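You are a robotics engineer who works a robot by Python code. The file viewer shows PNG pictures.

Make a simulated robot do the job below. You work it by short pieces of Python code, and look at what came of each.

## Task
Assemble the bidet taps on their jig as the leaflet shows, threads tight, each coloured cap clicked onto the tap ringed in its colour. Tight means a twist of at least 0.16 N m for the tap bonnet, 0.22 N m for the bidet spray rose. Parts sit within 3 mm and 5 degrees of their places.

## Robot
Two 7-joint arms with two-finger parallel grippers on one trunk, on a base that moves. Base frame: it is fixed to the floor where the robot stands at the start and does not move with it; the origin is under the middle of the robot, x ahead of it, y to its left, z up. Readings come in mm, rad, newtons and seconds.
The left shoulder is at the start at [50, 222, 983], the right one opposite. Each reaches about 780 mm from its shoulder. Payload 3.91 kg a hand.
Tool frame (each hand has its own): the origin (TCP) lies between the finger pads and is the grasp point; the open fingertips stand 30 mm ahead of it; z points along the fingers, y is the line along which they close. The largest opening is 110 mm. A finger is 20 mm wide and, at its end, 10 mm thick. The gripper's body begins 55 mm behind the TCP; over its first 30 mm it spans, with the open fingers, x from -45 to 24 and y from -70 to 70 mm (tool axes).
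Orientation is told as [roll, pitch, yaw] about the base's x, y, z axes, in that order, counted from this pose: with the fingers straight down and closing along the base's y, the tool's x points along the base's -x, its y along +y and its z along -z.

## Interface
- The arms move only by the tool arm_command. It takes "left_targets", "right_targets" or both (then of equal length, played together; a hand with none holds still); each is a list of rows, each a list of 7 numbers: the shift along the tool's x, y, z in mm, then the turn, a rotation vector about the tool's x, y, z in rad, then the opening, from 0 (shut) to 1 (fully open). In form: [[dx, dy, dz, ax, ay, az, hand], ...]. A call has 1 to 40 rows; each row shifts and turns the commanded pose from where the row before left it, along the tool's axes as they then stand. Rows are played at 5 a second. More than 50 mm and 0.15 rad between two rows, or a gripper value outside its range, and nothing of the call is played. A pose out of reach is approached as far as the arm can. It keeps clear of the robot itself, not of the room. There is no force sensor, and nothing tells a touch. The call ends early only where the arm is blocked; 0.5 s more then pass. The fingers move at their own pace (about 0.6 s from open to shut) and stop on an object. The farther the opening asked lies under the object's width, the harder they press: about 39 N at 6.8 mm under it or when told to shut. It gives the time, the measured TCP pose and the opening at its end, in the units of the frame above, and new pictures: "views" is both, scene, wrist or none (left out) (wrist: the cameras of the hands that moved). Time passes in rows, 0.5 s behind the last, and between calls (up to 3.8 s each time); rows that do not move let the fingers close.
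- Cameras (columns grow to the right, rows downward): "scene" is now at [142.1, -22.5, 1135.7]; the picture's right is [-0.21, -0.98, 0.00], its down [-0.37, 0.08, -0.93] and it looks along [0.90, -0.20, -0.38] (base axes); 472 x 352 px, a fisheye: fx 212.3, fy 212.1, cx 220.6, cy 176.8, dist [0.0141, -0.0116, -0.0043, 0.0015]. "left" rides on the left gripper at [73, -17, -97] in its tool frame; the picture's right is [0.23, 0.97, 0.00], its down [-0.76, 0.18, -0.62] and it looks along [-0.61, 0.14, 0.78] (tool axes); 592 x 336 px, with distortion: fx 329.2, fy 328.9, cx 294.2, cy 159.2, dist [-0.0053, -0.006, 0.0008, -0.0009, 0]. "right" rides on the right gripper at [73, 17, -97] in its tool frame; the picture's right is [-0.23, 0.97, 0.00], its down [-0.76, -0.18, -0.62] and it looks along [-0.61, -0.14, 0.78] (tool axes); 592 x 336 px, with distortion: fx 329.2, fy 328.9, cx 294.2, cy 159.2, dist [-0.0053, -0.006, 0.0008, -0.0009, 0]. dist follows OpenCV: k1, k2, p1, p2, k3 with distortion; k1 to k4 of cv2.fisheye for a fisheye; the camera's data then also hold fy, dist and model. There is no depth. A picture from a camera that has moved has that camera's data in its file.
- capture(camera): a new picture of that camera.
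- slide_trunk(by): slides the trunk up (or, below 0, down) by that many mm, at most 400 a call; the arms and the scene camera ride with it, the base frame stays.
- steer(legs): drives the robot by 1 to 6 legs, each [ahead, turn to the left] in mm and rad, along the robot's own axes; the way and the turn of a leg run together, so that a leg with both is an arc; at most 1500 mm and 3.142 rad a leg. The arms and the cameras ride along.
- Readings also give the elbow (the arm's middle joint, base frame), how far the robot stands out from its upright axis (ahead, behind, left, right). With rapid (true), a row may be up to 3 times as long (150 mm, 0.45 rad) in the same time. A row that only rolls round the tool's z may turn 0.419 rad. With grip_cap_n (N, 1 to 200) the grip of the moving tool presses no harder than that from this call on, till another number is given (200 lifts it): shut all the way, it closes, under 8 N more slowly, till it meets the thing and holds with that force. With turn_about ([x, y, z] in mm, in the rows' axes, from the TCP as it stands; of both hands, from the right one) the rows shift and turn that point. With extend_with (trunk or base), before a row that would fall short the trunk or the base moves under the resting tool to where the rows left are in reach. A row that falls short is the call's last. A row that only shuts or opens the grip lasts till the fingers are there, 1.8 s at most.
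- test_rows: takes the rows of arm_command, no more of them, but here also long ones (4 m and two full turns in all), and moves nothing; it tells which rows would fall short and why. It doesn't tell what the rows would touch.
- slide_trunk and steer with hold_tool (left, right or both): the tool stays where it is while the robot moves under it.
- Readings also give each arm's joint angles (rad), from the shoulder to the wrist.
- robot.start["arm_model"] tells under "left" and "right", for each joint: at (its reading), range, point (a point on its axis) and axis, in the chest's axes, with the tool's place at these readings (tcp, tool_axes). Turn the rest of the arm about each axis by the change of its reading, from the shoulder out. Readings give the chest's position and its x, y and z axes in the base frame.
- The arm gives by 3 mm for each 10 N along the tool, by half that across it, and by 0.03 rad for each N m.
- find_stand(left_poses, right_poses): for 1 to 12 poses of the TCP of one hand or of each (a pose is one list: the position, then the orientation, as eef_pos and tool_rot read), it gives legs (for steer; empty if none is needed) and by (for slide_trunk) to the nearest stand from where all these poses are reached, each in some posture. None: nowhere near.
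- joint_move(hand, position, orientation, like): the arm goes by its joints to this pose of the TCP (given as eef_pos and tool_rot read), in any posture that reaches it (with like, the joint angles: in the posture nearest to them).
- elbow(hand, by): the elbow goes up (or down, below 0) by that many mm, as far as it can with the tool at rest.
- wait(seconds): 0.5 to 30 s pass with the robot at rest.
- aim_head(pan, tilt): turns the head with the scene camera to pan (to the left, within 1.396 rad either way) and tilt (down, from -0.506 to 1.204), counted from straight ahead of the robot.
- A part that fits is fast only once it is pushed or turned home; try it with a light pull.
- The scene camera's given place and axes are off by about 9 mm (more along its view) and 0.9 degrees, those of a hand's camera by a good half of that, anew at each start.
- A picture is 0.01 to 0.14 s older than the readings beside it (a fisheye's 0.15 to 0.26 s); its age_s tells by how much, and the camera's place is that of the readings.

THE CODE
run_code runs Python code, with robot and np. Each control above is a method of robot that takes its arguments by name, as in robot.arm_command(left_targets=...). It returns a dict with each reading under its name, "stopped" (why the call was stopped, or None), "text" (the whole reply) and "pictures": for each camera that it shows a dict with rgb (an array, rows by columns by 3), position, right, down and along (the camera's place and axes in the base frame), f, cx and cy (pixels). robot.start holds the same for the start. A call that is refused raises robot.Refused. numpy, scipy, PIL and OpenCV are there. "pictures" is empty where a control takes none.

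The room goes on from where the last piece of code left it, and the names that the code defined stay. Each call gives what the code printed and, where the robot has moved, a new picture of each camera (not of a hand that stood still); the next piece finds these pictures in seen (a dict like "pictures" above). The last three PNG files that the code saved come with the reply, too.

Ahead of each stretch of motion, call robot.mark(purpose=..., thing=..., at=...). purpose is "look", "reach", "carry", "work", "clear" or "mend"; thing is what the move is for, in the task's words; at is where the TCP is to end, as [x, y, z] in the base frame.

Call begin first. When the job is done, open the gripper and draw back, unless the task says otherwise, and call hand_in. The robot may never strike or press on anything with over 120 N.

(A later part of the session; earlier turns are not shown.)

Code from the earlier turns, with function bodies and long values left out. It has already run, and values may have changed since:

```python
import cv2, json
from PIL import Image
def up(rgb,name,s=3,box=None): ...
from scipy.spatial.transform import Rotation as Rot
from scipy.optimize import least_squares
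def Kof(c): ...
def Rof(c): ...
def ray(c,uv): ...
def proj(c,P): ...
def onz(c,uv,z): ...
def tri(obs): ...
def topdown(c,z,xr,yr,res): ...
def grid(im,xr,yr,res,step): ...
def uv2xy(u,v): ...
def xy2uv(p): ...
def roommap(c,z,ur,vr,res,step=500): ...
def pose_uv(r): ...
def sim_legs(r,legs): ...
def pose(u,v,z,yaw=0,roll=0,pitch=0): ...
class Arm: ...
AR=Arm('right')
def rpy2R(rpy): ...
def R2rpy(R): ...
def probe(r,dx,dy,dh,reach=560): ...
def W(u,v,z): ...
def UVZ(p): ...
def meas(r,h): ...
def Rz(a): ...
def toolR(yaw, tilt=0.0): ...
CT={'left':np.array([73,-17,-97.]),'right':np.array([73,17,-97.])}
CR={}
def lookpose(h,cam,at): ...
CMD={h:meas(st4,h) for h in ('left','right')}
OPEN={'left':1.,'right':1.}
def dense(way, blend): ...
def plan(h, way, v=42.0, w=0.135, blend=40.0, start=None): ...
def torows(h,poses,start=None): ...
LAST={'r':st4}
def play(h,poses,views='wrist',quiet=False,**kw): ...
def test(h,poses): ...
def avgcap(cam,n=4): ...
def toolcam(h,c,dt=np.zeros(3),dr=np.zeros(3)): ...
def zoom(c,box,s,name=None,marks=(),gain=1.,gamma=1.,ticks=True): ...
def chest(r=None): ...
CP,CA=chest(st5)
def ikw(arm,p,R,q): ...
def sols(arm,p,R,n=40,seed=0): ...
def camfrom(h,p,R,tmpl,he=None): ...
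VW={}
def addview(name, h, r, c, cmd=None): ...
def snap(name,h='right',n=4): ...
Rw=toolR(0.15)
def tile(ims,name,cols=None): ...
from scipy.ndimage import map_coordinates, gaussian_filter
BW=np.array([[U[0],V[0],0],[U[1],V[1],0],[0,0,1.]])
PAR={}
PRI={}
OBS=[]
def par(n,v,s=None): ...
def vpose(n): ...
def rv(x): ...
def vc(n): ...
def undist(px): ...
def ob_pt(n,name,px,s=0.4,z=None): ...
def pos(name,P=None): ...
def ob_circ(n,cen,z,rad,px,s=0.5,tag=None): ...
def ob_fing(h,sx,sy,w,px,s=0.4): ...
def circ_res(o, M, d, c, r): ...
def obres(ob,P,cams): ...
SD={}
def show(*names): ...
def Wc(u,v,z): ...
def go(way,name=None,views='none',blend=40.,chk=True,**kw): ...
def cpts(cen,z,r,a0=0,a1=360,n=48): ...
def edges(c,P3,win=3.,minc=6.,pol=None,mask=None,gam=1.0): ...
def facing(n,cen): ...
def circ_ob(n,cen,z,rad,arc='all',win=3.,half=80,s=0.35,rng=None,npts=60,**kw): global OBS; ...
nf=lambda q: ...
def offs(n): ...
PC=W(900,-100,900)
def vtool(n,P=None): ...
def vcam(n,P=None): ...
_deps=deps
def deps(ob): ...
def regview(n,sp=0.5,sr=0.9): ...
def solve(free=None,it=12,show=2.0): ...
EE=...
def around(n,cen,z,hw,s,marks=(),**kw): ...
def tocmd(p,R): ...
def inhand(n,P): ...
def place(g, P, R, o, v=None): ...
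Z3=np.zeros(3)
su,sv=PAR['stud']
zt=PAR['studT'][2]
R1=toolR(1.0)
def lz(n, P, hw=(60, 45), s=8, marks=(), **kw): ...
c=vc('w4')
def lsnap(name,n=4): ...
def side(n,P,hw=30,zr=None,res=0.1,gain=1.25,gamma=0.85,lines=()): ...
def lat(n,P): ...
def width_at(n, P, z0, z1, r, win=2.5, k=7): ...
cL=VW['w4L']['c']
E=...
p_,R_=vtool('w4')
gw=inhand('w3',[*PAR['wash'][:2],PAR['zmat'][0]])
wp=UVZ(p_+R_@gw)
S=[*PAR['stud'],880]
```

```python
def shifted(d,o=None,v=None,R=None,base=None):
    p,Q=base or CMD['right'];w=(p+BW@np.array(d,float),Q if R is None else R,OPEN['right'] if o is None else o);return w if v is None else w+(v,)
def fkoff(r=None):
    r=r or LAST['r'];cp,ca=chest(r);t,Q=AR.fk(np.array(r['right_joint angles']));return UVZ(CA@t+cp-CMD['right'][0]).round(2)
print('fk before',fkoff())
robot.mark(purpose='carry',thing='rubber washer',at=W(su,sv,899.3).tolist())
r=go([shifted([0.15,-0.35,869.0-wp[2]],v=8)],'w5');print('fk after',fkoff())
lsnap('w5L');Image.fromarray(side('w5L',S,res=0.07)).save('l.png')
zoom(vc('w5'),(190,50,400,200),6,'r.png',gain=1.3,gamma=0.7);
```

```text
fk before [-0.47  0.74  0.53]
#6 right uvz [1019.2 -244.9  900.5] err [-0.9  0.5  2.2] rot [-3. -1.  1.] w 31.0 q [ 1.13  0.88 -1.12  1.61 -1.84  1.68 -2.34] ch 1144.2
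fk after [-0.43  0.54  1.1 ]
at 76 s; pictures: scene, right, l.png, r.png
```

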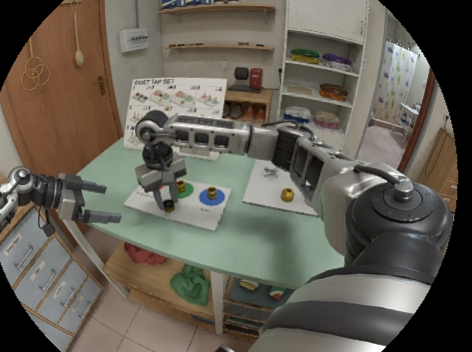

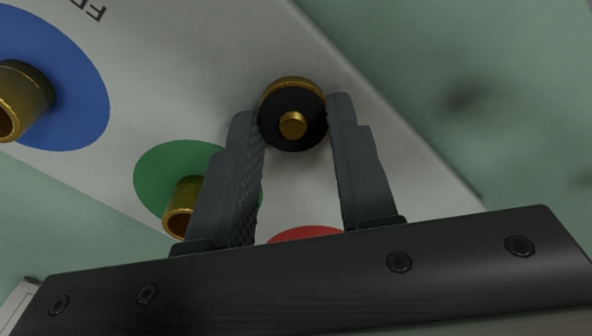

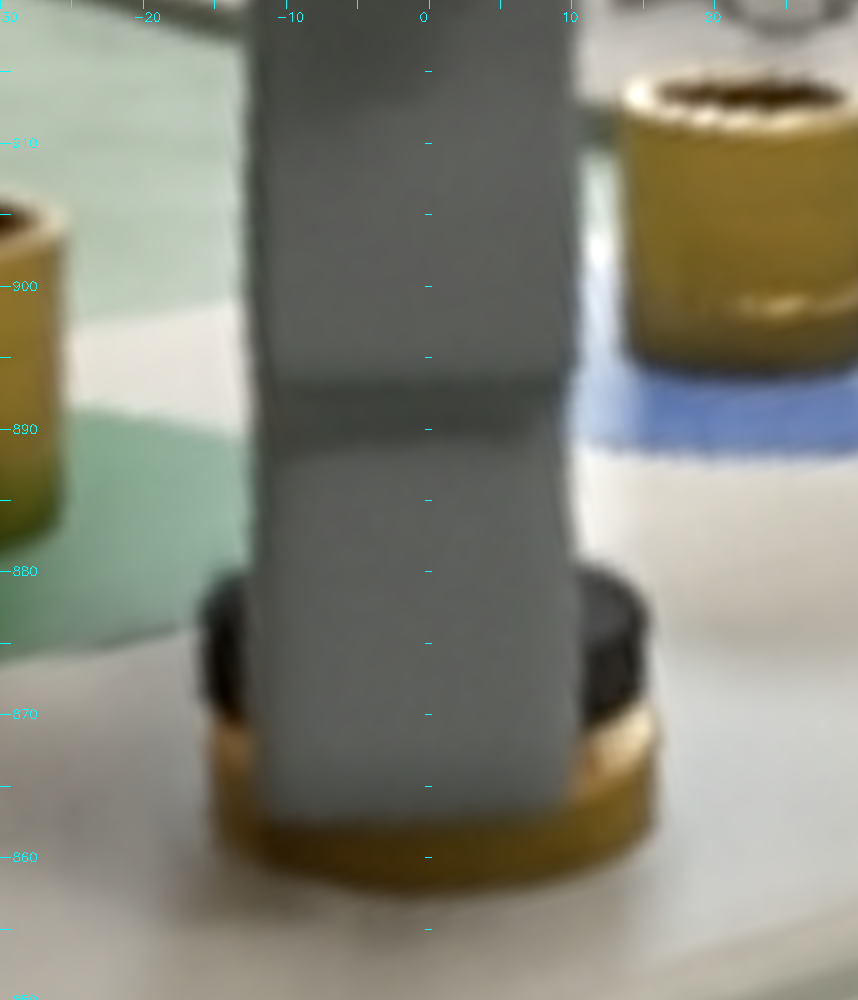

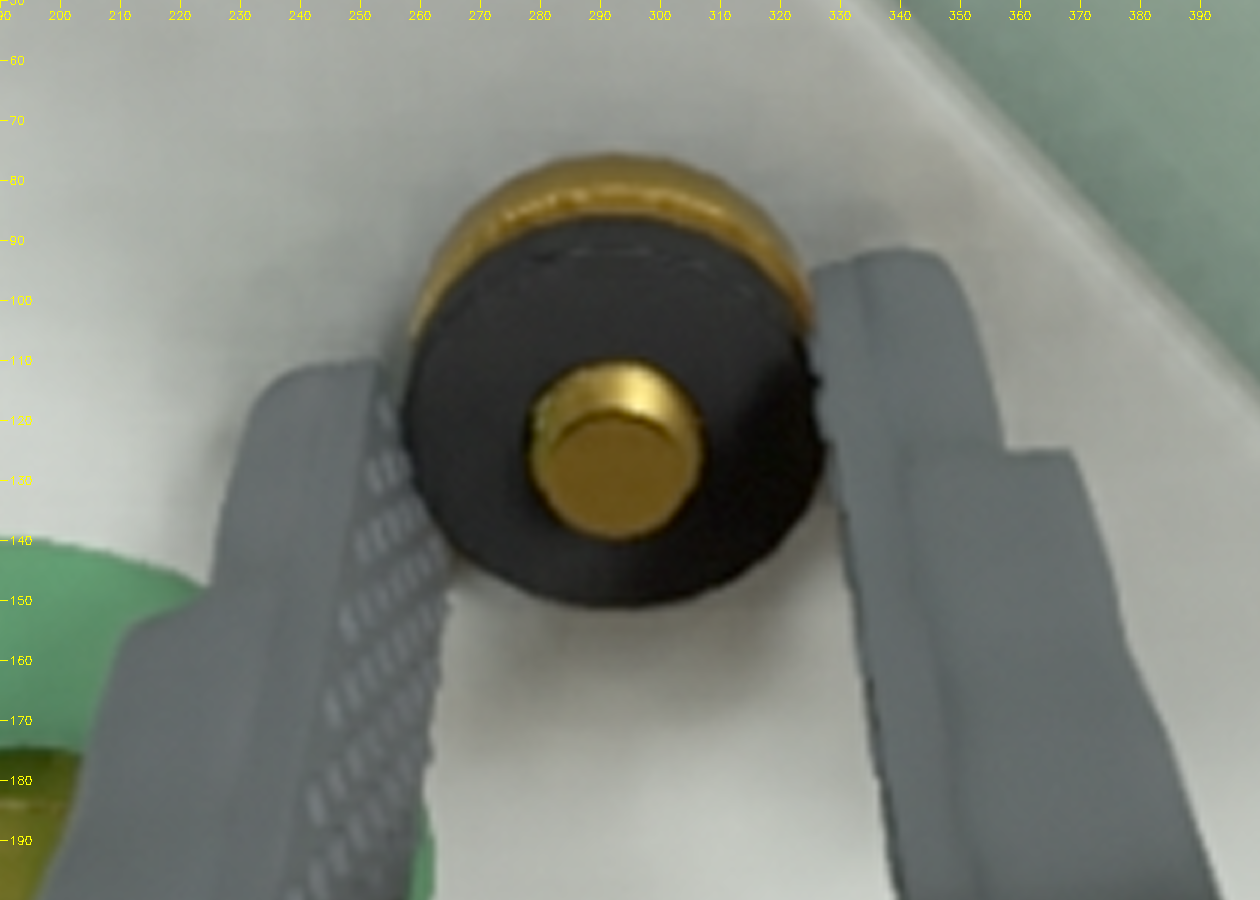

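```python
ob_pt('R4','roseT',(385.6,176.8),.5,872);PRI['roseT']=(PAR['roseT'].copy(),np.array([50,50,2.]));show('roseT')
def tcp(P,R,o,v=None): return place(Z3,P,R,o,v)
def grip(o,n=1): 
    p,R=CMD['right'];return [(p,R,o)]*n
def run(ps,name=None,chk=True,**kw):
    if chk:
        t=test('right',ps[:40])
        if not t.startswith('every'): print('NOT PLAYED:',t);return None
    r=play('right',ps,views='none',**kw)
    if name: snap(name)
    return r
def seq(*parts):
    # parts: lists of waypoints, or a number = a row that only sets the opening
    out=[];st=(*CMD['right'],OPEN['right'])
    for x in parts:
        if isinstance(x,(int,float)): out.append((st[0],st[1],float(x)))
        elif isinstance(x,dict): out+=plan('right',x['way'],start=st,**{k:v for k,v in x.items() if k!='way'})
        else: out+=plan('right',x,start=st)
        st=out[-1]
    return out
ru,rvv=PAR['roseT'][:2];Rr=toolR(-0.3)
robot.mark(purpose='clear',thing='rubber washer',at=W(su,sv,945).tolist())
ps=seq(0.42,[shifted([0,0,75],0.45),tcp([ru+20,rvv-40,975],toolR(-0.2),0.5),tcp([ru,rvv,925],Rr,0.5)])
print(test('right',ps))
run(ps[:1],chk=False)
robot.mark(purpose='reach',thing='bidet spray rose',at=W(ru,rvv,891).tolist())
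r=run(ps[1:],'r1');print('fk',fkoff())
lsnap('r1L');Image.fromarray(side('r1L',S,res=0.07,zr=(855,895))).save('l.png')
zoom(vc('r1'),(0,0,592,300),2.8,'r.png',gain=1.3);
```

```text
roseT [883.01 293.49 872.  ] +- [0.]
every row is in reach
#7 right uvz [1019.6 -245.4  899.1] err [-0.4  0.   0.8] rot [-3. -3.  1.] w 46.1 q [ 1.12  0.88 -1.12  1.61 -1.85  1.68 -2.34] ch 1144.1
#8 right uvz [881.9 292.2 926.6] err [-2.9 -0.3  0.7] rot [ 0.  2. -2.] w 54.8 q [ 1.22  2.41 -1.66  1.75 -1.36  1.21 -2.41] ch 1144.2
fk [-2.67  0.5   1.12]
at 81 s; pictures: scene, right, l.png, r.png
```

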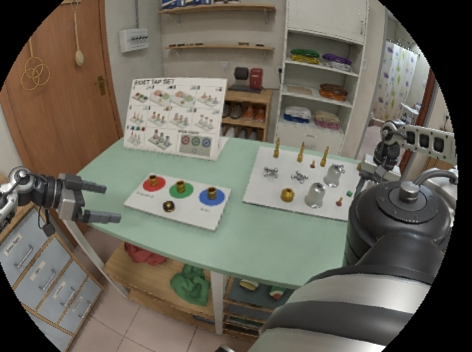

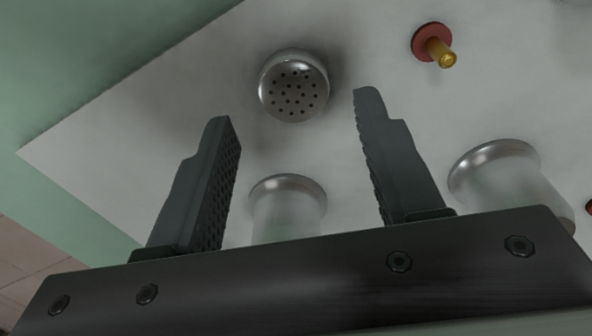

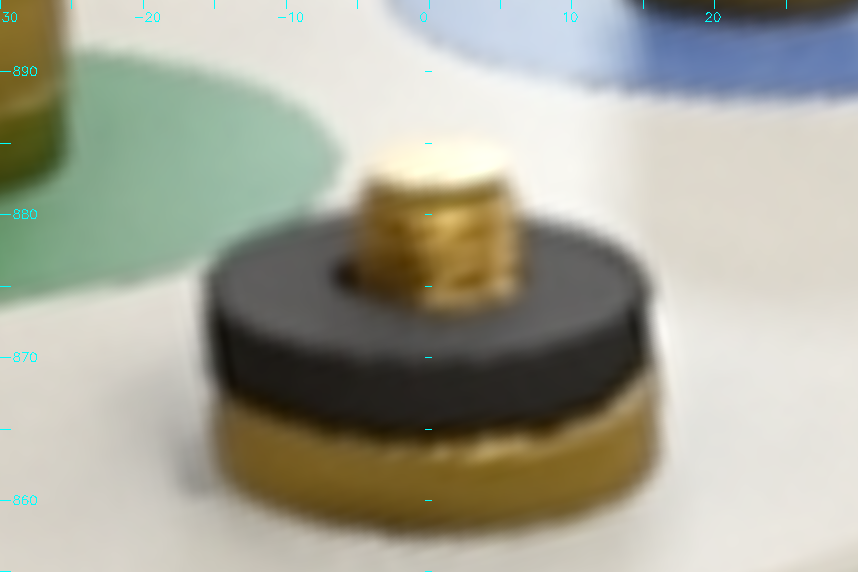

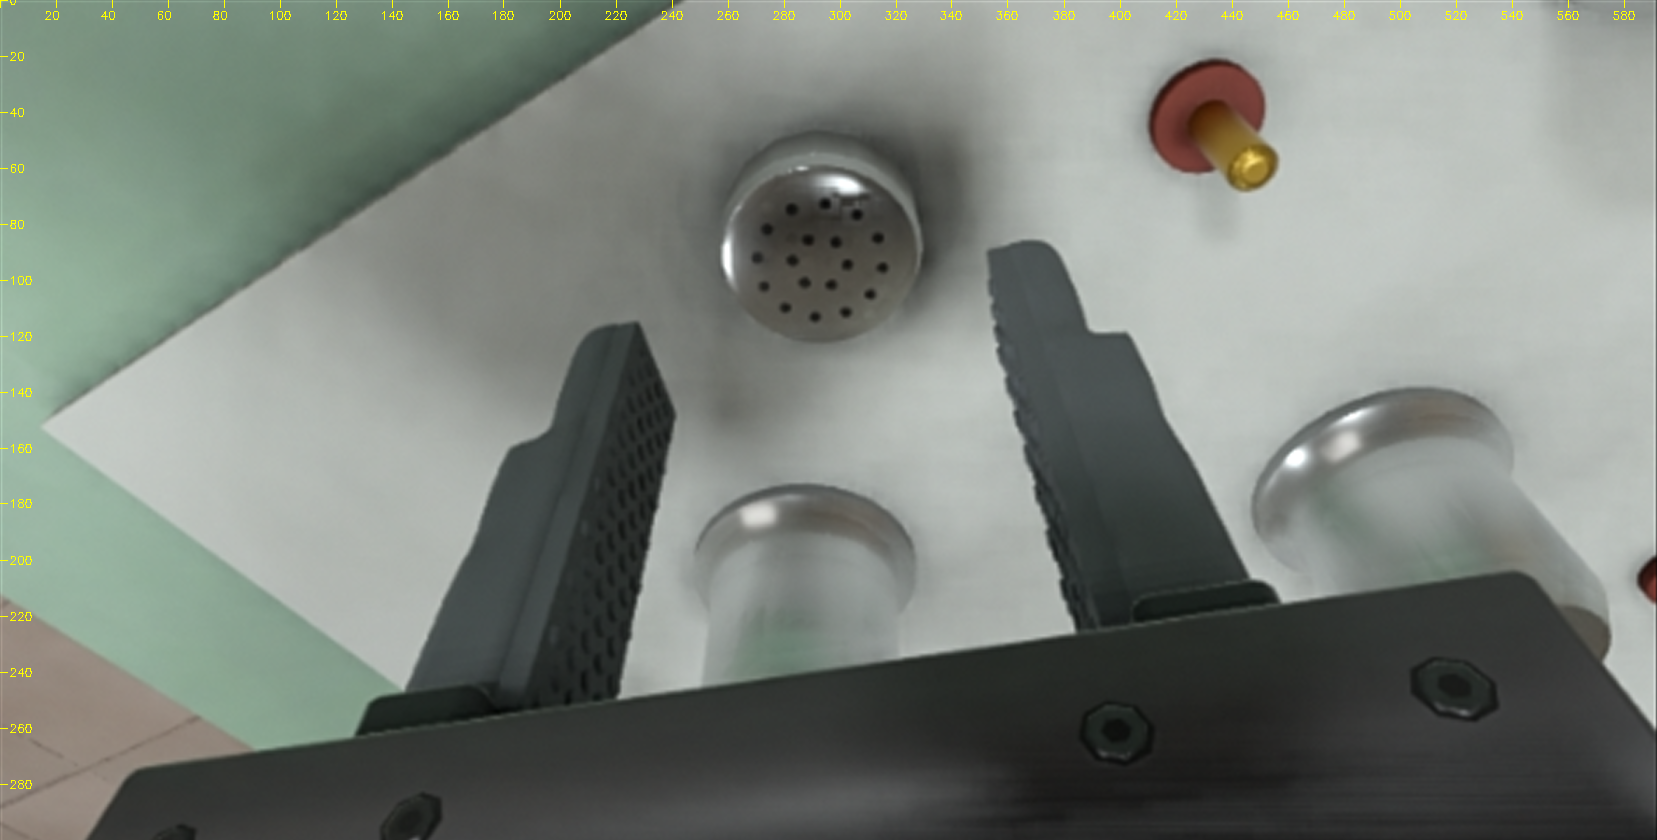

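```python
def dots(c,cen,rad,thr=10):
    g=np.asarray(c['rgb'],np.float32).mean(2);b=gaussian_filter(g,3)-gaussian_filter(g,1.0);out=[]
    for y in range(max(3,int(cen[1]-rad)),int(cen[1]+rad)):
        for x in range(int(cen[0]-rad),int(cen[0]+rad)):
            if np.hypot(x-cen[0],y-cen[1])<rad and b[y,x]>thr and b[y,x]==b[y-2:y+3,x-2:x+3].max():
                dx=(b[y,x+1]-b[y,x-1])/(2*(2*b[y,x]-b[y,x+1]-b[y,x-1]));dy=(b[y+1,x]-b[y-1,x])/(2*(2*b[y,x]-b[y+1,x]-b[y-1,x]));out.append((x+dx,y+dy))
    return np.array(out)
D=dots(vc('r1'),(292.8,93),25,7);print(len(D))
rr=np.linalg.norm(D-(292.8,93),axis=1);print(rr.round())
ob_pt('r1','roseT',D[rr<13].mean(0),0.3);del PRI['roseT']
par('rose',PAR['roseT'][:2]);par('rrose',18)
OBS.append(dict(k='g',f=lambda P:P['rose']-P['roseT'][:2],deps=['rose','roseT'],s=0.05))
ob_pt('r1','jum3t',(447.6,59.2),.5);ob_pt('r1','jum3',(431.3,42.0),.7)
ob_pt('R4','matNR',(262.5,167),.7,'zmat');ob_pt('r1','matNR',(14.5,152.3),.7)
solve()
for win in (4,2.5):
    E=[circ_ob('r1','rose','zmat','rrose','near',win,half=70),circ_ob('R4','rose','zmat','rrose','near',win,half=70)]
    solve()
show('he_right','E','e_r1','rose','roseT','rrose','zmat','jum3','jum3t','zjt','zjd');print(inhand('r1',PAR['roseT']))
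c=vc('r1');zoom(c,(230,20,370,140),8,'r.png',gain=1.4,marks=[E[0],(D,(0,255,0)),(proj(c,cpts(PAR['rose'],PAR['roseT'][2]-3,PAR['rrose'][0])),(0,255,255))]);
```

```text
19
[24. 21. 21. 21. 22. 22.  9.  9. 23. 10. 10. 22. 10. 22.  9. 22. 21. 21. 20.]
  res c r1 rose rrose 1.27 [2.6 1.5 2.8]
  res c r1 rose rrose 0.68 [0.8 1.8 2. ]
he_right [ 4.88  1.27 -1.72 -1.68  2.14 -3.09] +- [0.35 0.22 0.49 1.5  1.28 0.9 ]
E [-0.25  1.08  0.5  -1.73  0.62  3.27] +- [0.46 0.43 0.48 0.68 0.75 0.68]
e_r1 [-0.48  0.23  0.73  0.45  0.38  0.42] +- [0.39 0.39 0.42 0.79 0.8  0.78]
rose [885.01 292.81] +- [0.68 0.53]
roseT [885.   292.8  875.14] +- [0.68 0.53 1.03]
rrose [17.63] +- [0.32]
zmat [857.8] +- [0.78]
jum3 [868.26 222.11] +- [0.64 0.52]
jum3t [868.31 222.08] +- [0.85 0.51]
zjt [882.78] +- [1.2]
zjd [860.9] +- [0.91]
[ 2.653 -0.013 51.216]
at 81 s; pictures: r.png
```

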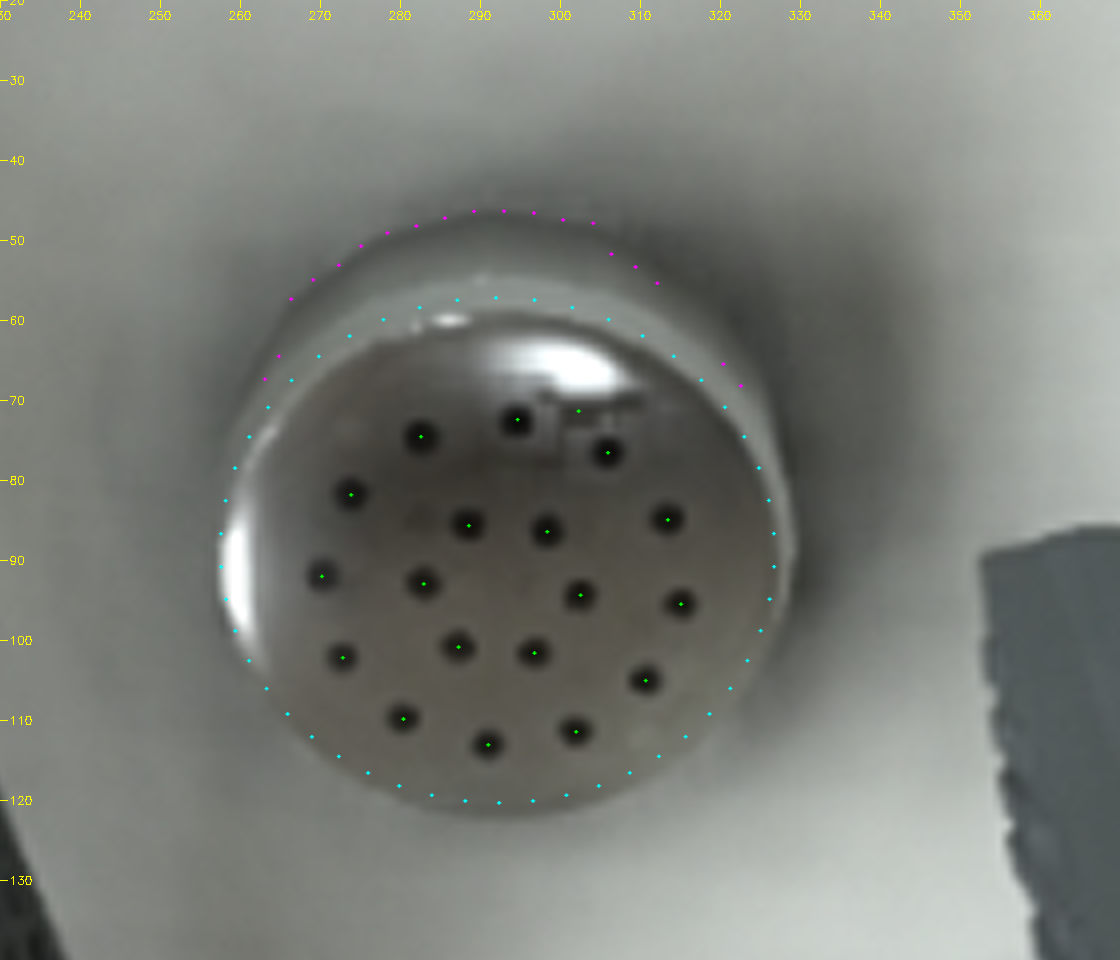

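```python
OBS[:]=[o for o in OBS if not(o['k']=='c' and o['cen']=='rose' and o['v']=='r1')];PAR['rrose'][:]=18
def rel(n,P):
    # shift (uvz) that brings the TCP from view n to P
    return np.array(P,float)-UVZ(vtool(n)[0])
robot.mark(purpose='reach',thing='bidet spray rose',at=W(885,292.8,891).tolist())
d=rel('r1',[885.0,292.8,891]);print(d)
r=run(seq([shifted(d*[1,1,0.4],0.47,20),shifted(d,0.45,15)],0.0),'r2',grip_cap_n=20);print('fk',fkoff())
D=dots(vc('r2'),(292,143),30,7);rr=np.linalg.norm(D-np.median(D,0),axis=1);print(len(D),rr.round())
zoom(vc('r2'),(220,60,370,200),7,'r.png',gain=1.4,marks=[(D,(0,255,0))]);
print(robot.test_rows(right_targets=[[0,0,0.1,0,0,0.4,0]])['text'])
```

```text
[  2.588  -0.709 -35.357]
#9 right uvz [887.3 291.3 890.6] err [-0.  -0.5  0.1] rot [ 4. -1. -4.] w 36.8 q [ 1.24  2.38 -1.77  1.75 -1.4   1.12 -2.39] ch 1144.2
fk [-1.27 -0.37  0.19]
19 [23. 26. 23. 28. 12. 24. 10. 29. 14.  9. 24. 11.  8. 27. 22. 23. 20. 20. 28.]
every row is in reach
at 83 s; pictures: scene, right, r.png
```

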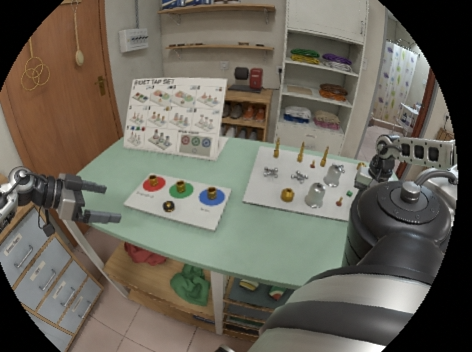

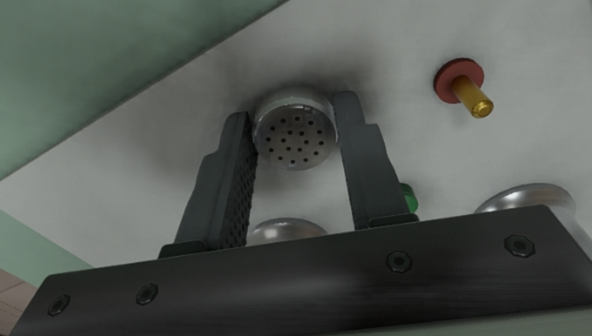

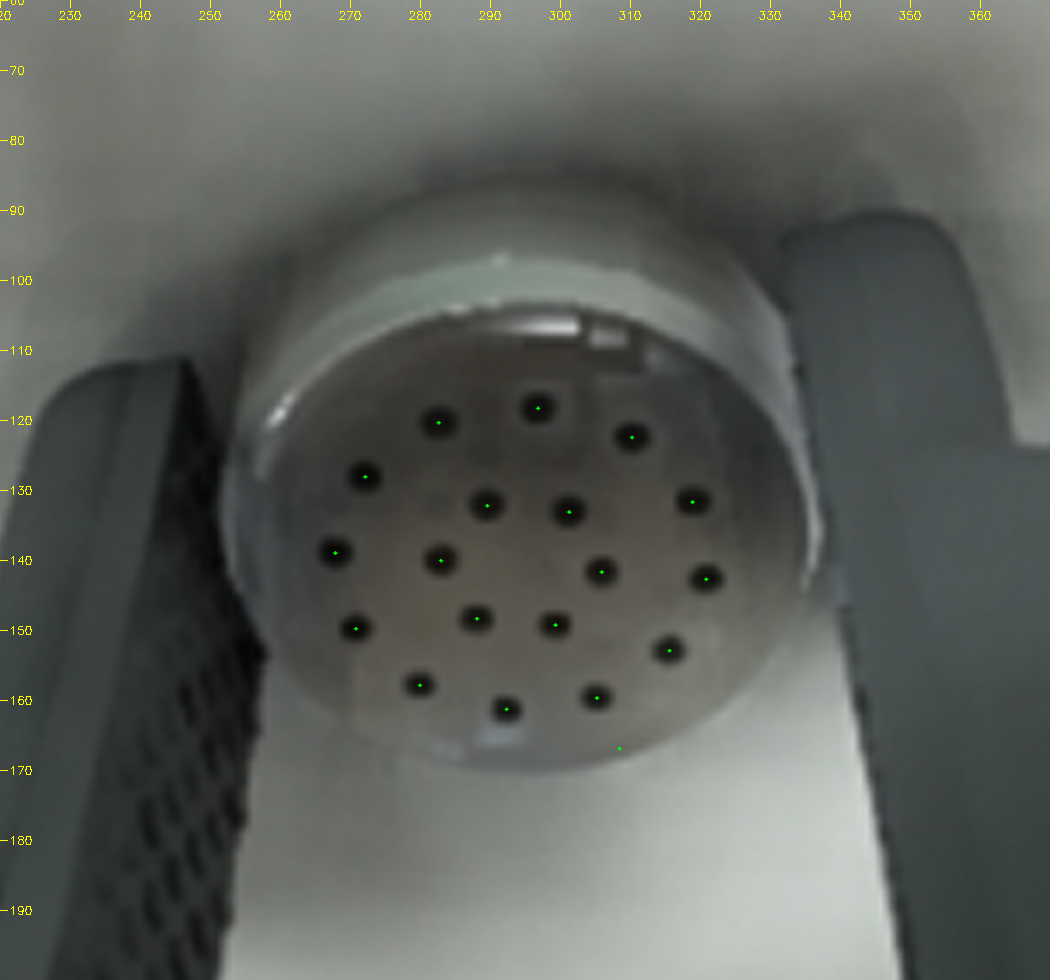

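```python
def rosedots(n,cen):
    D=dots(vc(n),cen,32,7);o,M=vcam(n);p,R=vtool(n)
    d=(undist(D)@M.T)@R;ot=R.T@(o-p);X=ot+d*((16-ot[2])/d[:,2])[:,None];X=X[:,:2]
    c=np.median(X,0)
    for _ in range(5):
        rr=np.linalg.norm(X-c,axis=1);inn=rr<7.5;c=X[inn].mean(0)
    out=(rr>10)&(rr<12.6);a=np.arctan2(*(X[out]-c).T[::-1])
    return c,rr[out].mean(),np.angle(np.exp(12j*a).mean())/12,inn.sum(),out.sum(),D[inn],D[out]
x=rosedots('r2',(294,141));print(x[:5]);ROSE0=x
ob_pt('r2','roseT',x[5].mean(0),0.4);par('rdot',11.3);ob_circ('r2','roseT','roseT','rdot',x[6],0.3)
D1=dots(vc('r1'),(292.8,93),25,7);rr=np.linalg.norm(D1-(292.8,93),axis=1);ob_circ('r1','roseT','roseT','rdot',D1[(rr>15)&(D1[:,1]>72)],0.3)
ob_pt('r2','jum3t',(483.2,108),.7)
solve();show('he_right','roseT','rdot','zmat','e_r1','e_r2')
gr=inhand('r2',[*PAR['roseT'][:2],PAR['zmat'][0]]);print('rose underside in hand',gr,inhand('r2',PAR['roseT']))
su,sv=PAR['stud'];R1=toolR(1.35)
robot.mark(purpose='carry',thing='bidet spray rose',at=W(su,sv,908).tolist())
r=run(seq([shifted([0,0,70]),place(gr,[su,sv,945],R1,0),place(gr,[su,sv,888.5],R1,0,20)]),'r3');print('fk',fkoff())
lsnap('r3L');Image.fromarray(side('r3L',[su,sv,880],res=0.07)).save('l.png')
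c=vc('r3');zoom(c,(190,30,400,180),6,'r.png',gain=1.3,marks=[proj(c,cpts([su,sv],PAR['zjig'][0],PAR['rfl'][0]))]);
```

```text
(array([-1.657,  0.195]), np.float64(11.313100912378667), np.float64(-0.2121453329979106), np.int64(6), np.int64(12))
he_right [ 4.93  1.3  -1.77 -1.84  2.07 -3.23] +- [0.34 0.22 0.49 1.47 1.27 0.89]
roseT [883.66 293.06 872.77] +- [0.71 0.51 1.14]
rdot [11.48] +- [0.09]
zmat [858.15] +- [0.78]
e_r1 [-0.69  0.29  0.7   0.42  0.4   0.45] +- [0.32 0.32 0.38 0.78 0.79 0.78]
e_r2 [ 0.37 -0.46 -0.17  0.89 -0.32 -0.31] +- [0.32 0.32 0.37 0.83 0.79 0.78]
rose underside in hand [-2.674 -0.036 32.087] [-2.676 -0.071 17.474]
#10 right uvz [1020.4 -242.   920.6] err [-1.  -0.3  0.6] rot [ 4. -1. -1.] w 36.8 q [ 1.16  0.89 -1.11  1.64 -1.82  1.72 -2.67] ch 1145.8
fk [-0.04 -1.24  0.51]
at 87 s; pictures: scene, right, l.png, r.png
```

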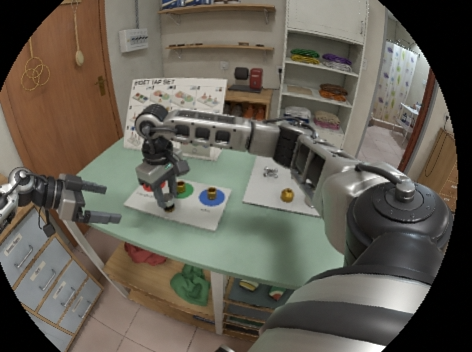

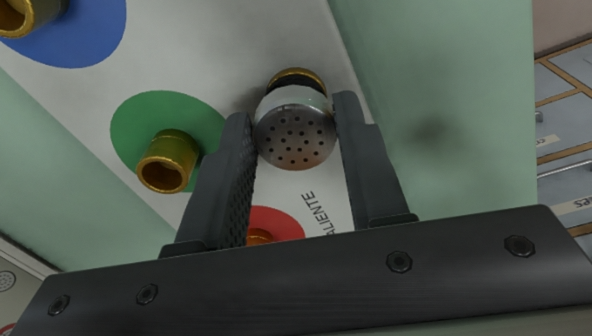

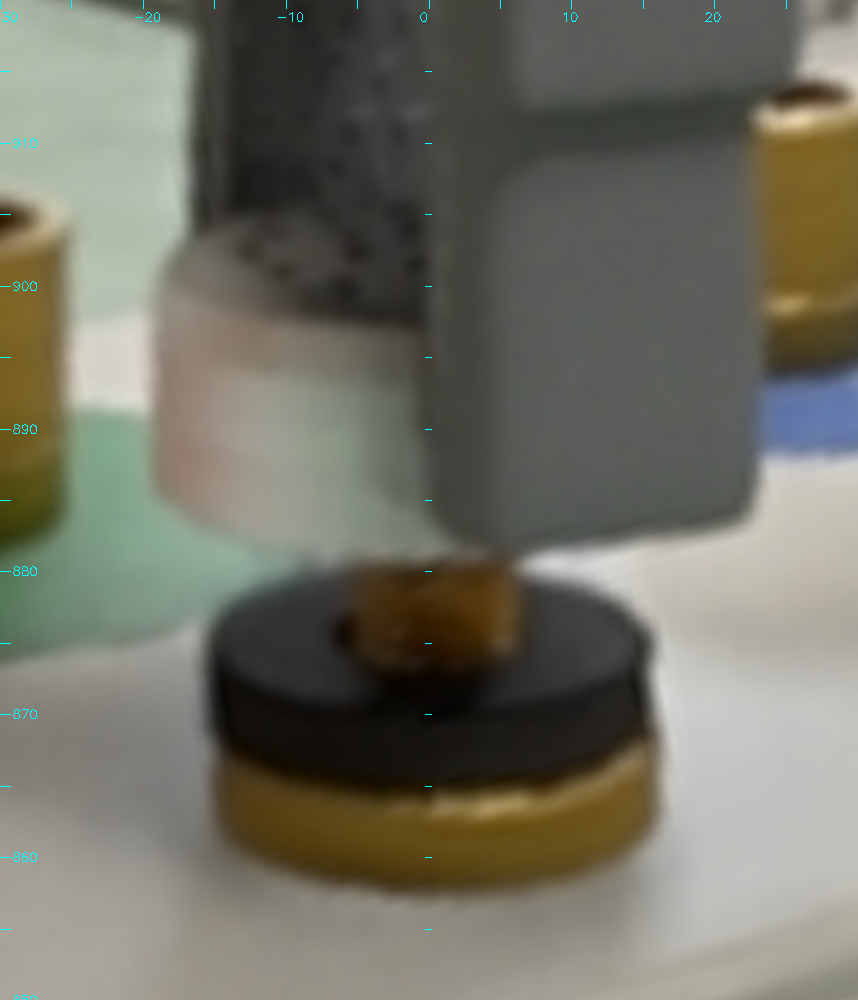

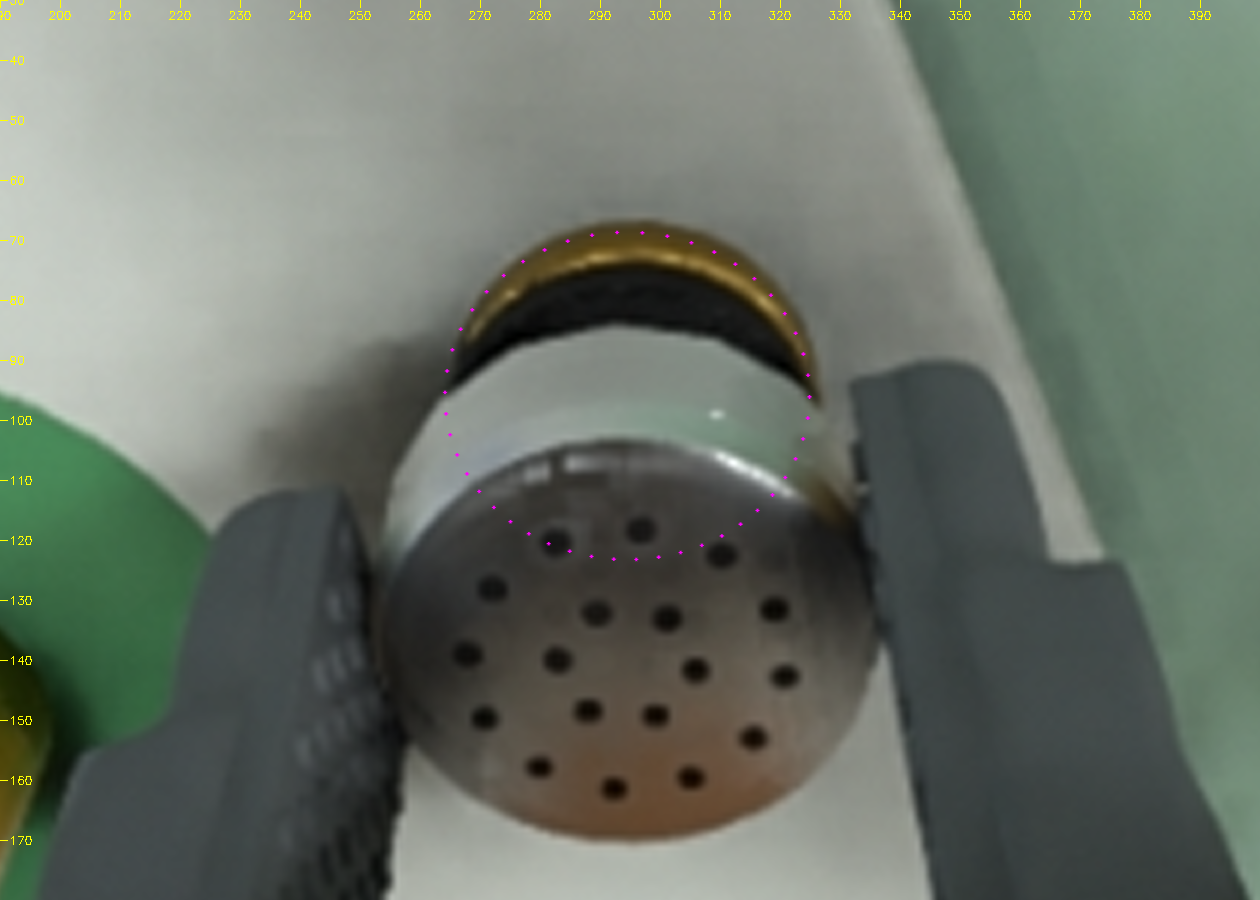

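```python
def tcam(n):
    he=PAR['he_right'];return toolcam('right',VW[n]['c'],he[:3],he[3:]/1000)
def tplane(n,px,z,nrm=(0,0,1.),at=None):
    c=tcam(n);d=np.atleast_2d(ray(c,px));o=c['position'];nrm=np.array(nrm,float);at=np.array([0,0,z]) if at is None else at
    return o+d*(((at-o)@nrm)/(d@nrm))[:,None]
def polyfit12(X,c0,r0,fixr=None):
    best=None
    for ph in np.radians([0,7.5,15,22.5]):
        def f(x):
            e=X[:,:2]-x[:2];a=(np.arctan2(e[:,1],e[:,0])-x[3]+np.pi/12)%(np.pi/6)-np.pi/12
            return np.r_[np.linalg.norm(e,axis=1)*np.cos(a)-x[2],(x[2]-(fixr or r0))*(30 if fixr else 0.01)]
        s=least_squares(f,[*c0,r0,ph],loss='soft_l1',f_scale=0.15)
        if best is None or s.cost<best.cost: best=s
    return best.x,np.median(np.abs(best.fun))
a=np.radians(np.linspace(-55,55,45));P3=np.c_[-2.7+18.8*np.cos(a),18.8*np.sin(a),np.full(len(a),33.)]
e=edges(tcam('r3'),P3,3.5);X=tplane('r3',e,33.);print(polyfit12(X,(-2.7,0),18.5),polyfit12(X,(-2.7,0),18.5,18.7))
def jigreg(n,keys='RGB',stud=True,masks={},wins=(4,2),free=None,half=100):
    ed=[]
    for win in wins:
        ed=[circ_ob(n,'tap'+k,'zjig','rdisc','near',win,half=half,npts=90,mask=colmask(n,k),minc=8) for k in keys]
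        if stud: ed.append(circ_ob(n,'stud','zjig','rfl','near',win,half=65))
        solve(free or ['e_'+n])
    return [x for x in ed if len(x)]
COL={'R':(1,-.5,-.5),'G':(-.5,1,-.5),'B':(-.5,-.5,1)}
def colmask(n,k):
    # only where the ring's colour meets the plain jig
    c=vc(n);img=gaussian_filter(np.asarray(c['rgb'],np.float32),(0.7,0.7,0));cen=proj(c,W(*PAR['tap'+k],PAR['zjig'][0]))
    def m(q):
        d=q-cen;d=d/np.linalg.norm(d);a=(q-5*d).round().astype(int);b=(q+5*d).round().astype(int)
        if min(*a,*b)<0 or max(a[0],b[0])>591 or max(a[1],b[1])>335: return False
        A=img[a[1],a[0]];B=img[b[1],b[0]]
        return A@COL[k]>0.14*A.mean() and np.ptp(B)<0.2*B.mean() and B.mean()>A.mean()*1.12 and not(k=='R' and A[1]>A[2]*1.35)
    return m
ed=jigreg('r3');solve();show('he_right','E','e_r3','stud','tapG','zjig')
for g in (gr,np.array([-2.9,0,33])):
    p_,R_=vtool('r3');wp=UVZ(p_+R_@g);print('rose',wp,'offset',wp[:2]-PAR['stud'],'lateral',(wp[:2]-PAR['stud'])@lat('r3L',wp))
print('stud in hand',inhand('r3',[*PAR['stud'],883.5]))
zoom(vc('r3'),(0,0,400,260),3.5,'r.png',marks=ed+[e]);
```

```text
(array([-2.607,  0.079, 18.659,  0.271]), np.float64(0.103357633634376)) (array([-2.654,  0.066, 18.7  ,  0.239]), np.float64(0.10594769548610827))
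he_right [ 4.94  1.25 -1.83 -1.56  2.34 -3.52] +- [0.33 0.21 0.47 1.43 1.23 0.85]
E [-0.37  0.76  0.41 -1.04  0.8   2.91] +- [0.41 0.39 0.42 0.59 0.65 0.58]
e_r3 [-0.69 -0.21  0.05  0.83  0.15  0.3 ] +- [0.3  0.3  0.32 0.79 0.75 0.7 ]
stud [1020.98 -243.11] +- [0.45 0.44]
tapG [ 943.12 -242.83] +- [0.5  0.45]
zjig [863.79] +- [0.66]
rose [1020.055 -243.741  888.469] offset [-0.921 -0.631] lateral -1.0479308987925875
rose [1020.039 -243.969  887.556] offset [-0.936 -0.859] lateral -1.2425127886662597
stud in hand [-1.857  0.73  37.055]
at 87 s; pictures: r.png
```

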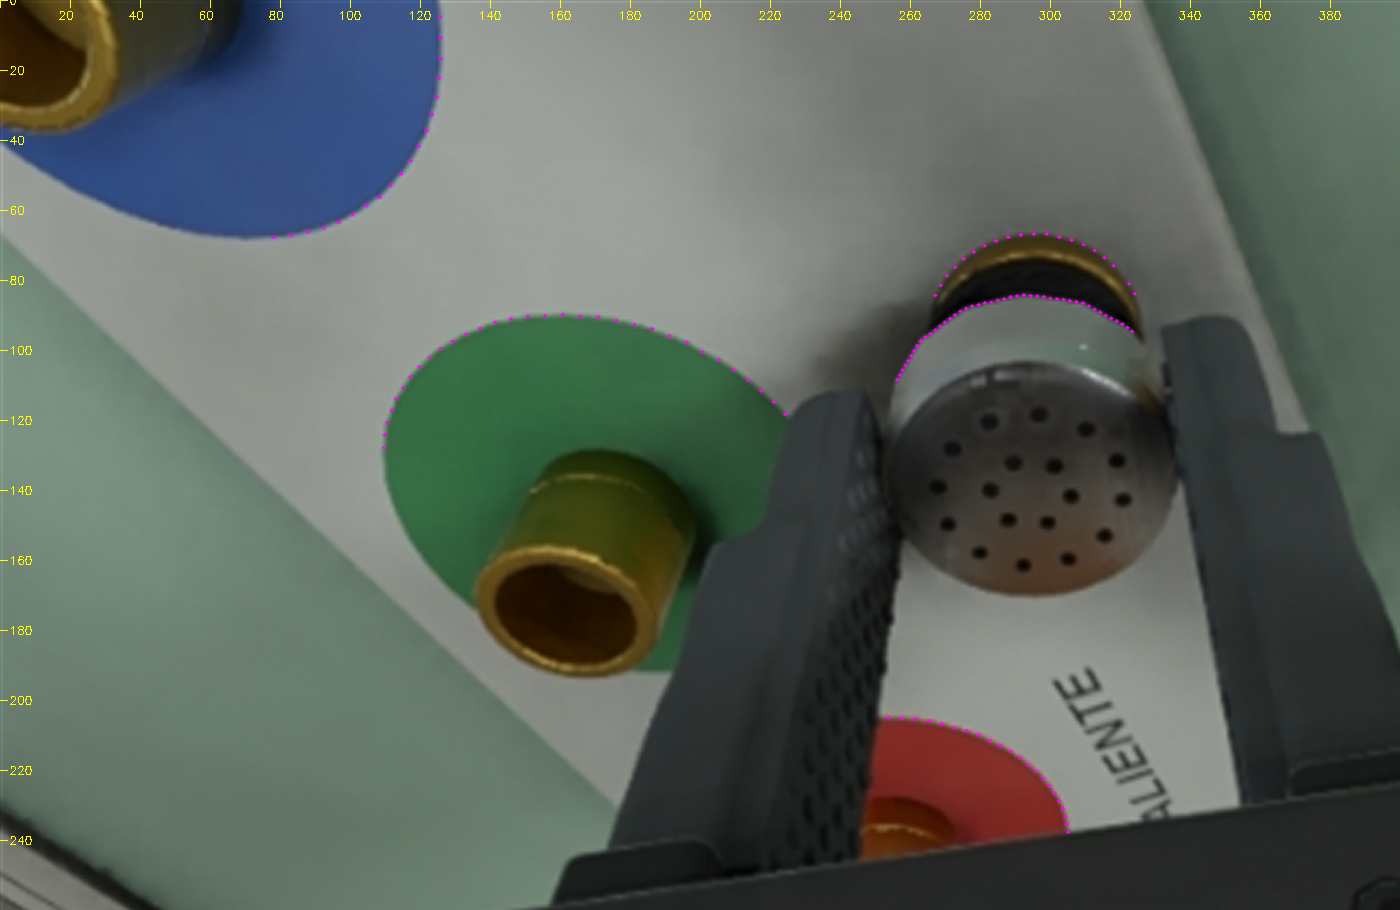

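```python
gr=np.array([-2.65,0.07,33.]);su,sv=PAR['stud']
robot.mark(purpose='carry',thing='bidet spray rose',at=W(su,sv,911).tolist())
r=run(seq([shifted([0.9,0.65,-3],v=5),shifted([0.9,0.65,-9.5],v=4)]),'r4');print('fk',fkoff())
def report(n,g,keys='RGB',stud=True,tgt='stud'):
    jigreg(n,keys,stud);p_,R_=vtool(n);wp=UVZ(p_+R_@g);pc,Rc=VW[n]['cmd'];E=PAR['E'];Q=rv(E[3:]/1000)
    print(n,'part at',wp.round(2),'offset',(wp[:2]-PAR[tgt]).round(2),'| hand off command',(BW.T@PAR['e_'+n][:3]).round(2),'rot',PAR['e_'+n][3:].round(1));return wp
_reg=regview
def loose(n,sp=3.,sr=10.): regview(n,sp,sr);PRI['e_'+n]=(np.zeros(6),np.array([sp]*3+[sr/3,sr/3,sr]))
loose('r4');report('r4',gr);print(rosedots('r4',(294,141))[:3],ROSE0[:3])
lsnap('r4L');Image.fromarray(side('r4L',[su,sv,880],res=0.07)).save('l.png')
```

```text
#11 right uvz [1021.2 -242.4  913.3] err [-1.2 -1.3  2.8] rot [ 4. -3. -2.] w 36.8 q [ 1.15  0.89 -1.11  1.64 -1.83  1.7  -2.67] ch 1146.0
fk [-0.03 -0.96  4.41]
  res c r4 stud rfl 8.17 [0.7 2.5 4.3]
r4 part at [1021.24 -242.82  881.73] offset [0.27 0.29] | hand off command [-0.33 -0.1   3.72] rot [ 2.9 -1.4  0.5]
(array([-1.646,  0.206]), np.float64(11.30671397253368), np.float64(-0.21417892894954413)) (array([-1.657,  0.195]), np.float64(11.313100912378667), np.float64(-0.2121453329979106))
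at 88 s; pictures: scene, right, l.png
```

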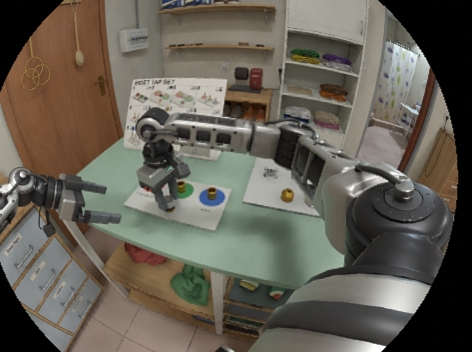

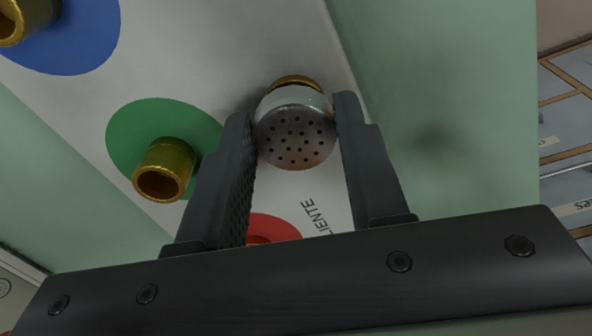

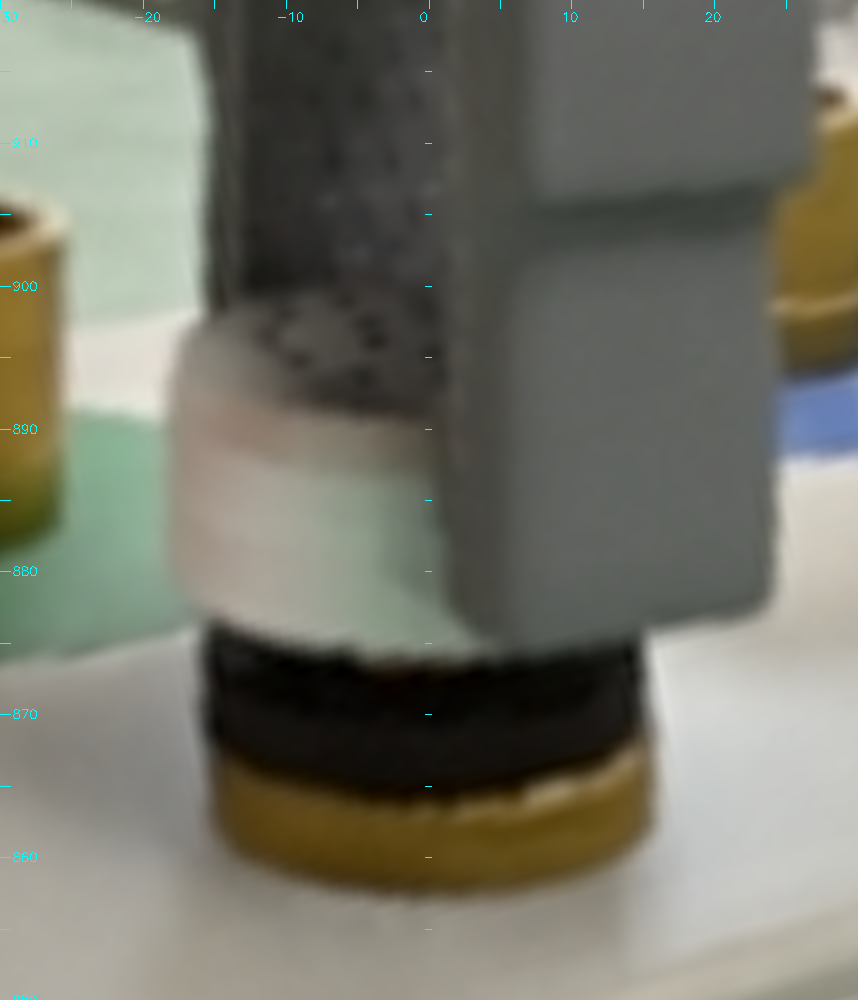

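```python
def screwrows(ang,dz,g,step=0.36,o=None,start=None,ease=True):
    p,R=(start or CMD['right'])[:2];o=(start[2] if start else OPEN['right']) if o is None else o;c=p+R@g
    N=int(np.ceil(abs(ang)/step+(1 if ease else 0)));wts=np.ones(N)
    if ease and N>2: wts[0]=wts[-1]=0.5
    s=np.cumsum(wts)/wts.sum();out=[]
    for f in s:
        Q=R@Rz(ang*f);out.append((c-Q@g+R[:,2]*dz*f,Q,o))
    return out
def twist(r=None):
    r=r or LAST['r'];t,Q=AR.fk(np.array(r['right_joint angles']));Rc=CMD['right'][1]
    return (1000*Rot.from_matrix(Rc.T@CA@Q).as_rotvec()).round(1)
print('before',twist())
robot.mark(purpose='work',thing='bidet spray rose',at=W(su,sv,910).tolist())
r=run(screwrows(2.6,0.3,gr),'r5');print('fk',fkoff(),twist(),rosedots('r5',(294,141))[:3])
lsnap('r5L');Image.fromarray(side('r5L',[su,sv,880],res=0.07)).save('l.png')
```

```text
before [ 2.2 -5.3 -2.7]
#12 right uvz [1021.4 -245.8  913.3] err [-1.3  0.4  3.1] rot [-1.  0. -2.] w 36.8 q [ 1.03  0.83 -0.93  1.62 -1.93  1.8  -0.11] ch 1145.8
fk [-1.02 -0.28  3.72] [-1.8 -0.2 -1.4] (array([7.707, 3.524]), np.float64(11.476179618073084), np.float64(0.1454577715812081))
at 90 s; pictures: scene, right, l.png
```

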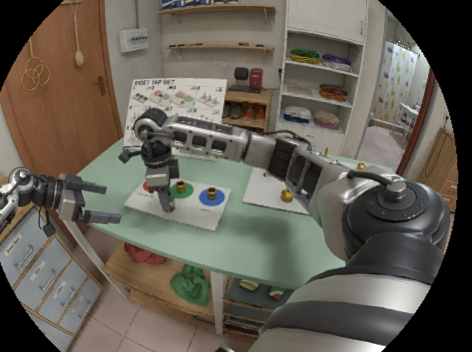

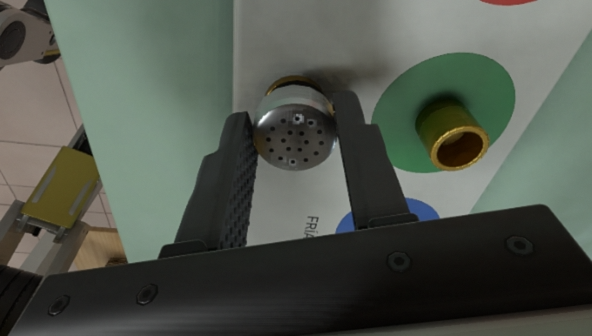

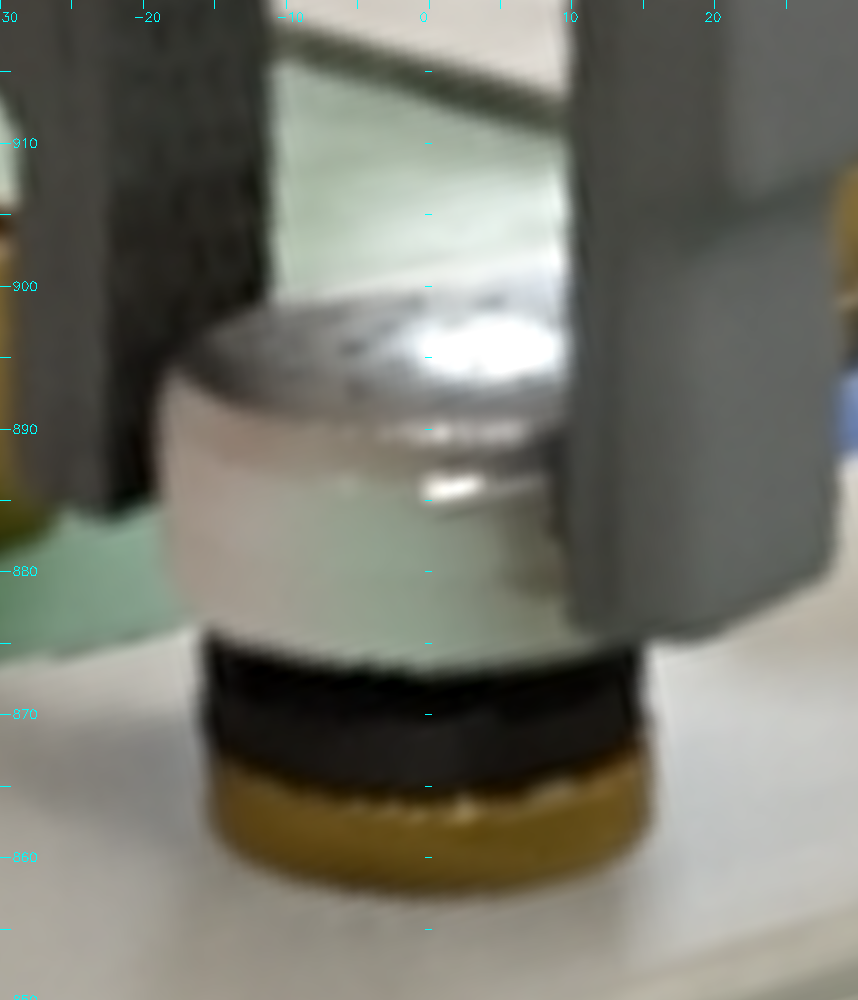

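```python
loose('r5');report('r5',gr,'GRB',False)
r=run(screwrows(2.95,0.7,gr),'r6');print('fk',fkoff(),twist())
loose('r6');report('r6',gr,'GRB',False)
lsnap('r6L');tile([side(n,[su,sv,880],res=0.1,zr=(855,910)) for n in ('r4L','r5L','r6L')],'l.png')
tile([around(n,PAR['stud'],890,60,4.5,gain=1.3) for n in ('r4','r5','r6')],'r.png')
```

```text
res c r5 tapB rdisc 1.07 [1.4 1.1 0.8]
  res c r5 tapB rdisc 1.11 [1.4 1.1 0.8]
r5 part at [1020.21 -244.69  879.71] offset [-0.77 -1.58] | hand off command [-1.45 -2.01  2.  ] rot [-0.4 -0.6 -0.8]
#13 right uvz [1019.4 -241.4  912.4] err [-1.1 -0.   2.9] rot [ 5. -1. -4.] w 36.8 q [ 0.97  0.82 -0.85  1.64 -1.96  1.84  2.82] ch 1144.0
fk [-0.44  1.27  2.89] [ 1.7  0.3 -4.2]
  res g r6 None  5.41 [0.5 0.2 0.1]
  res g r6 None  5.59 [0.6 0.3 0.4]
r6 part at [1021.15 -243.23  879.76] offset [ 0.17 -0.12] | hand off command [-0.48 -0.5   2.75] rot [  3.4  -0.3 -17.8]
at 92 s; pictures: scene, right, l.png, r.png
```

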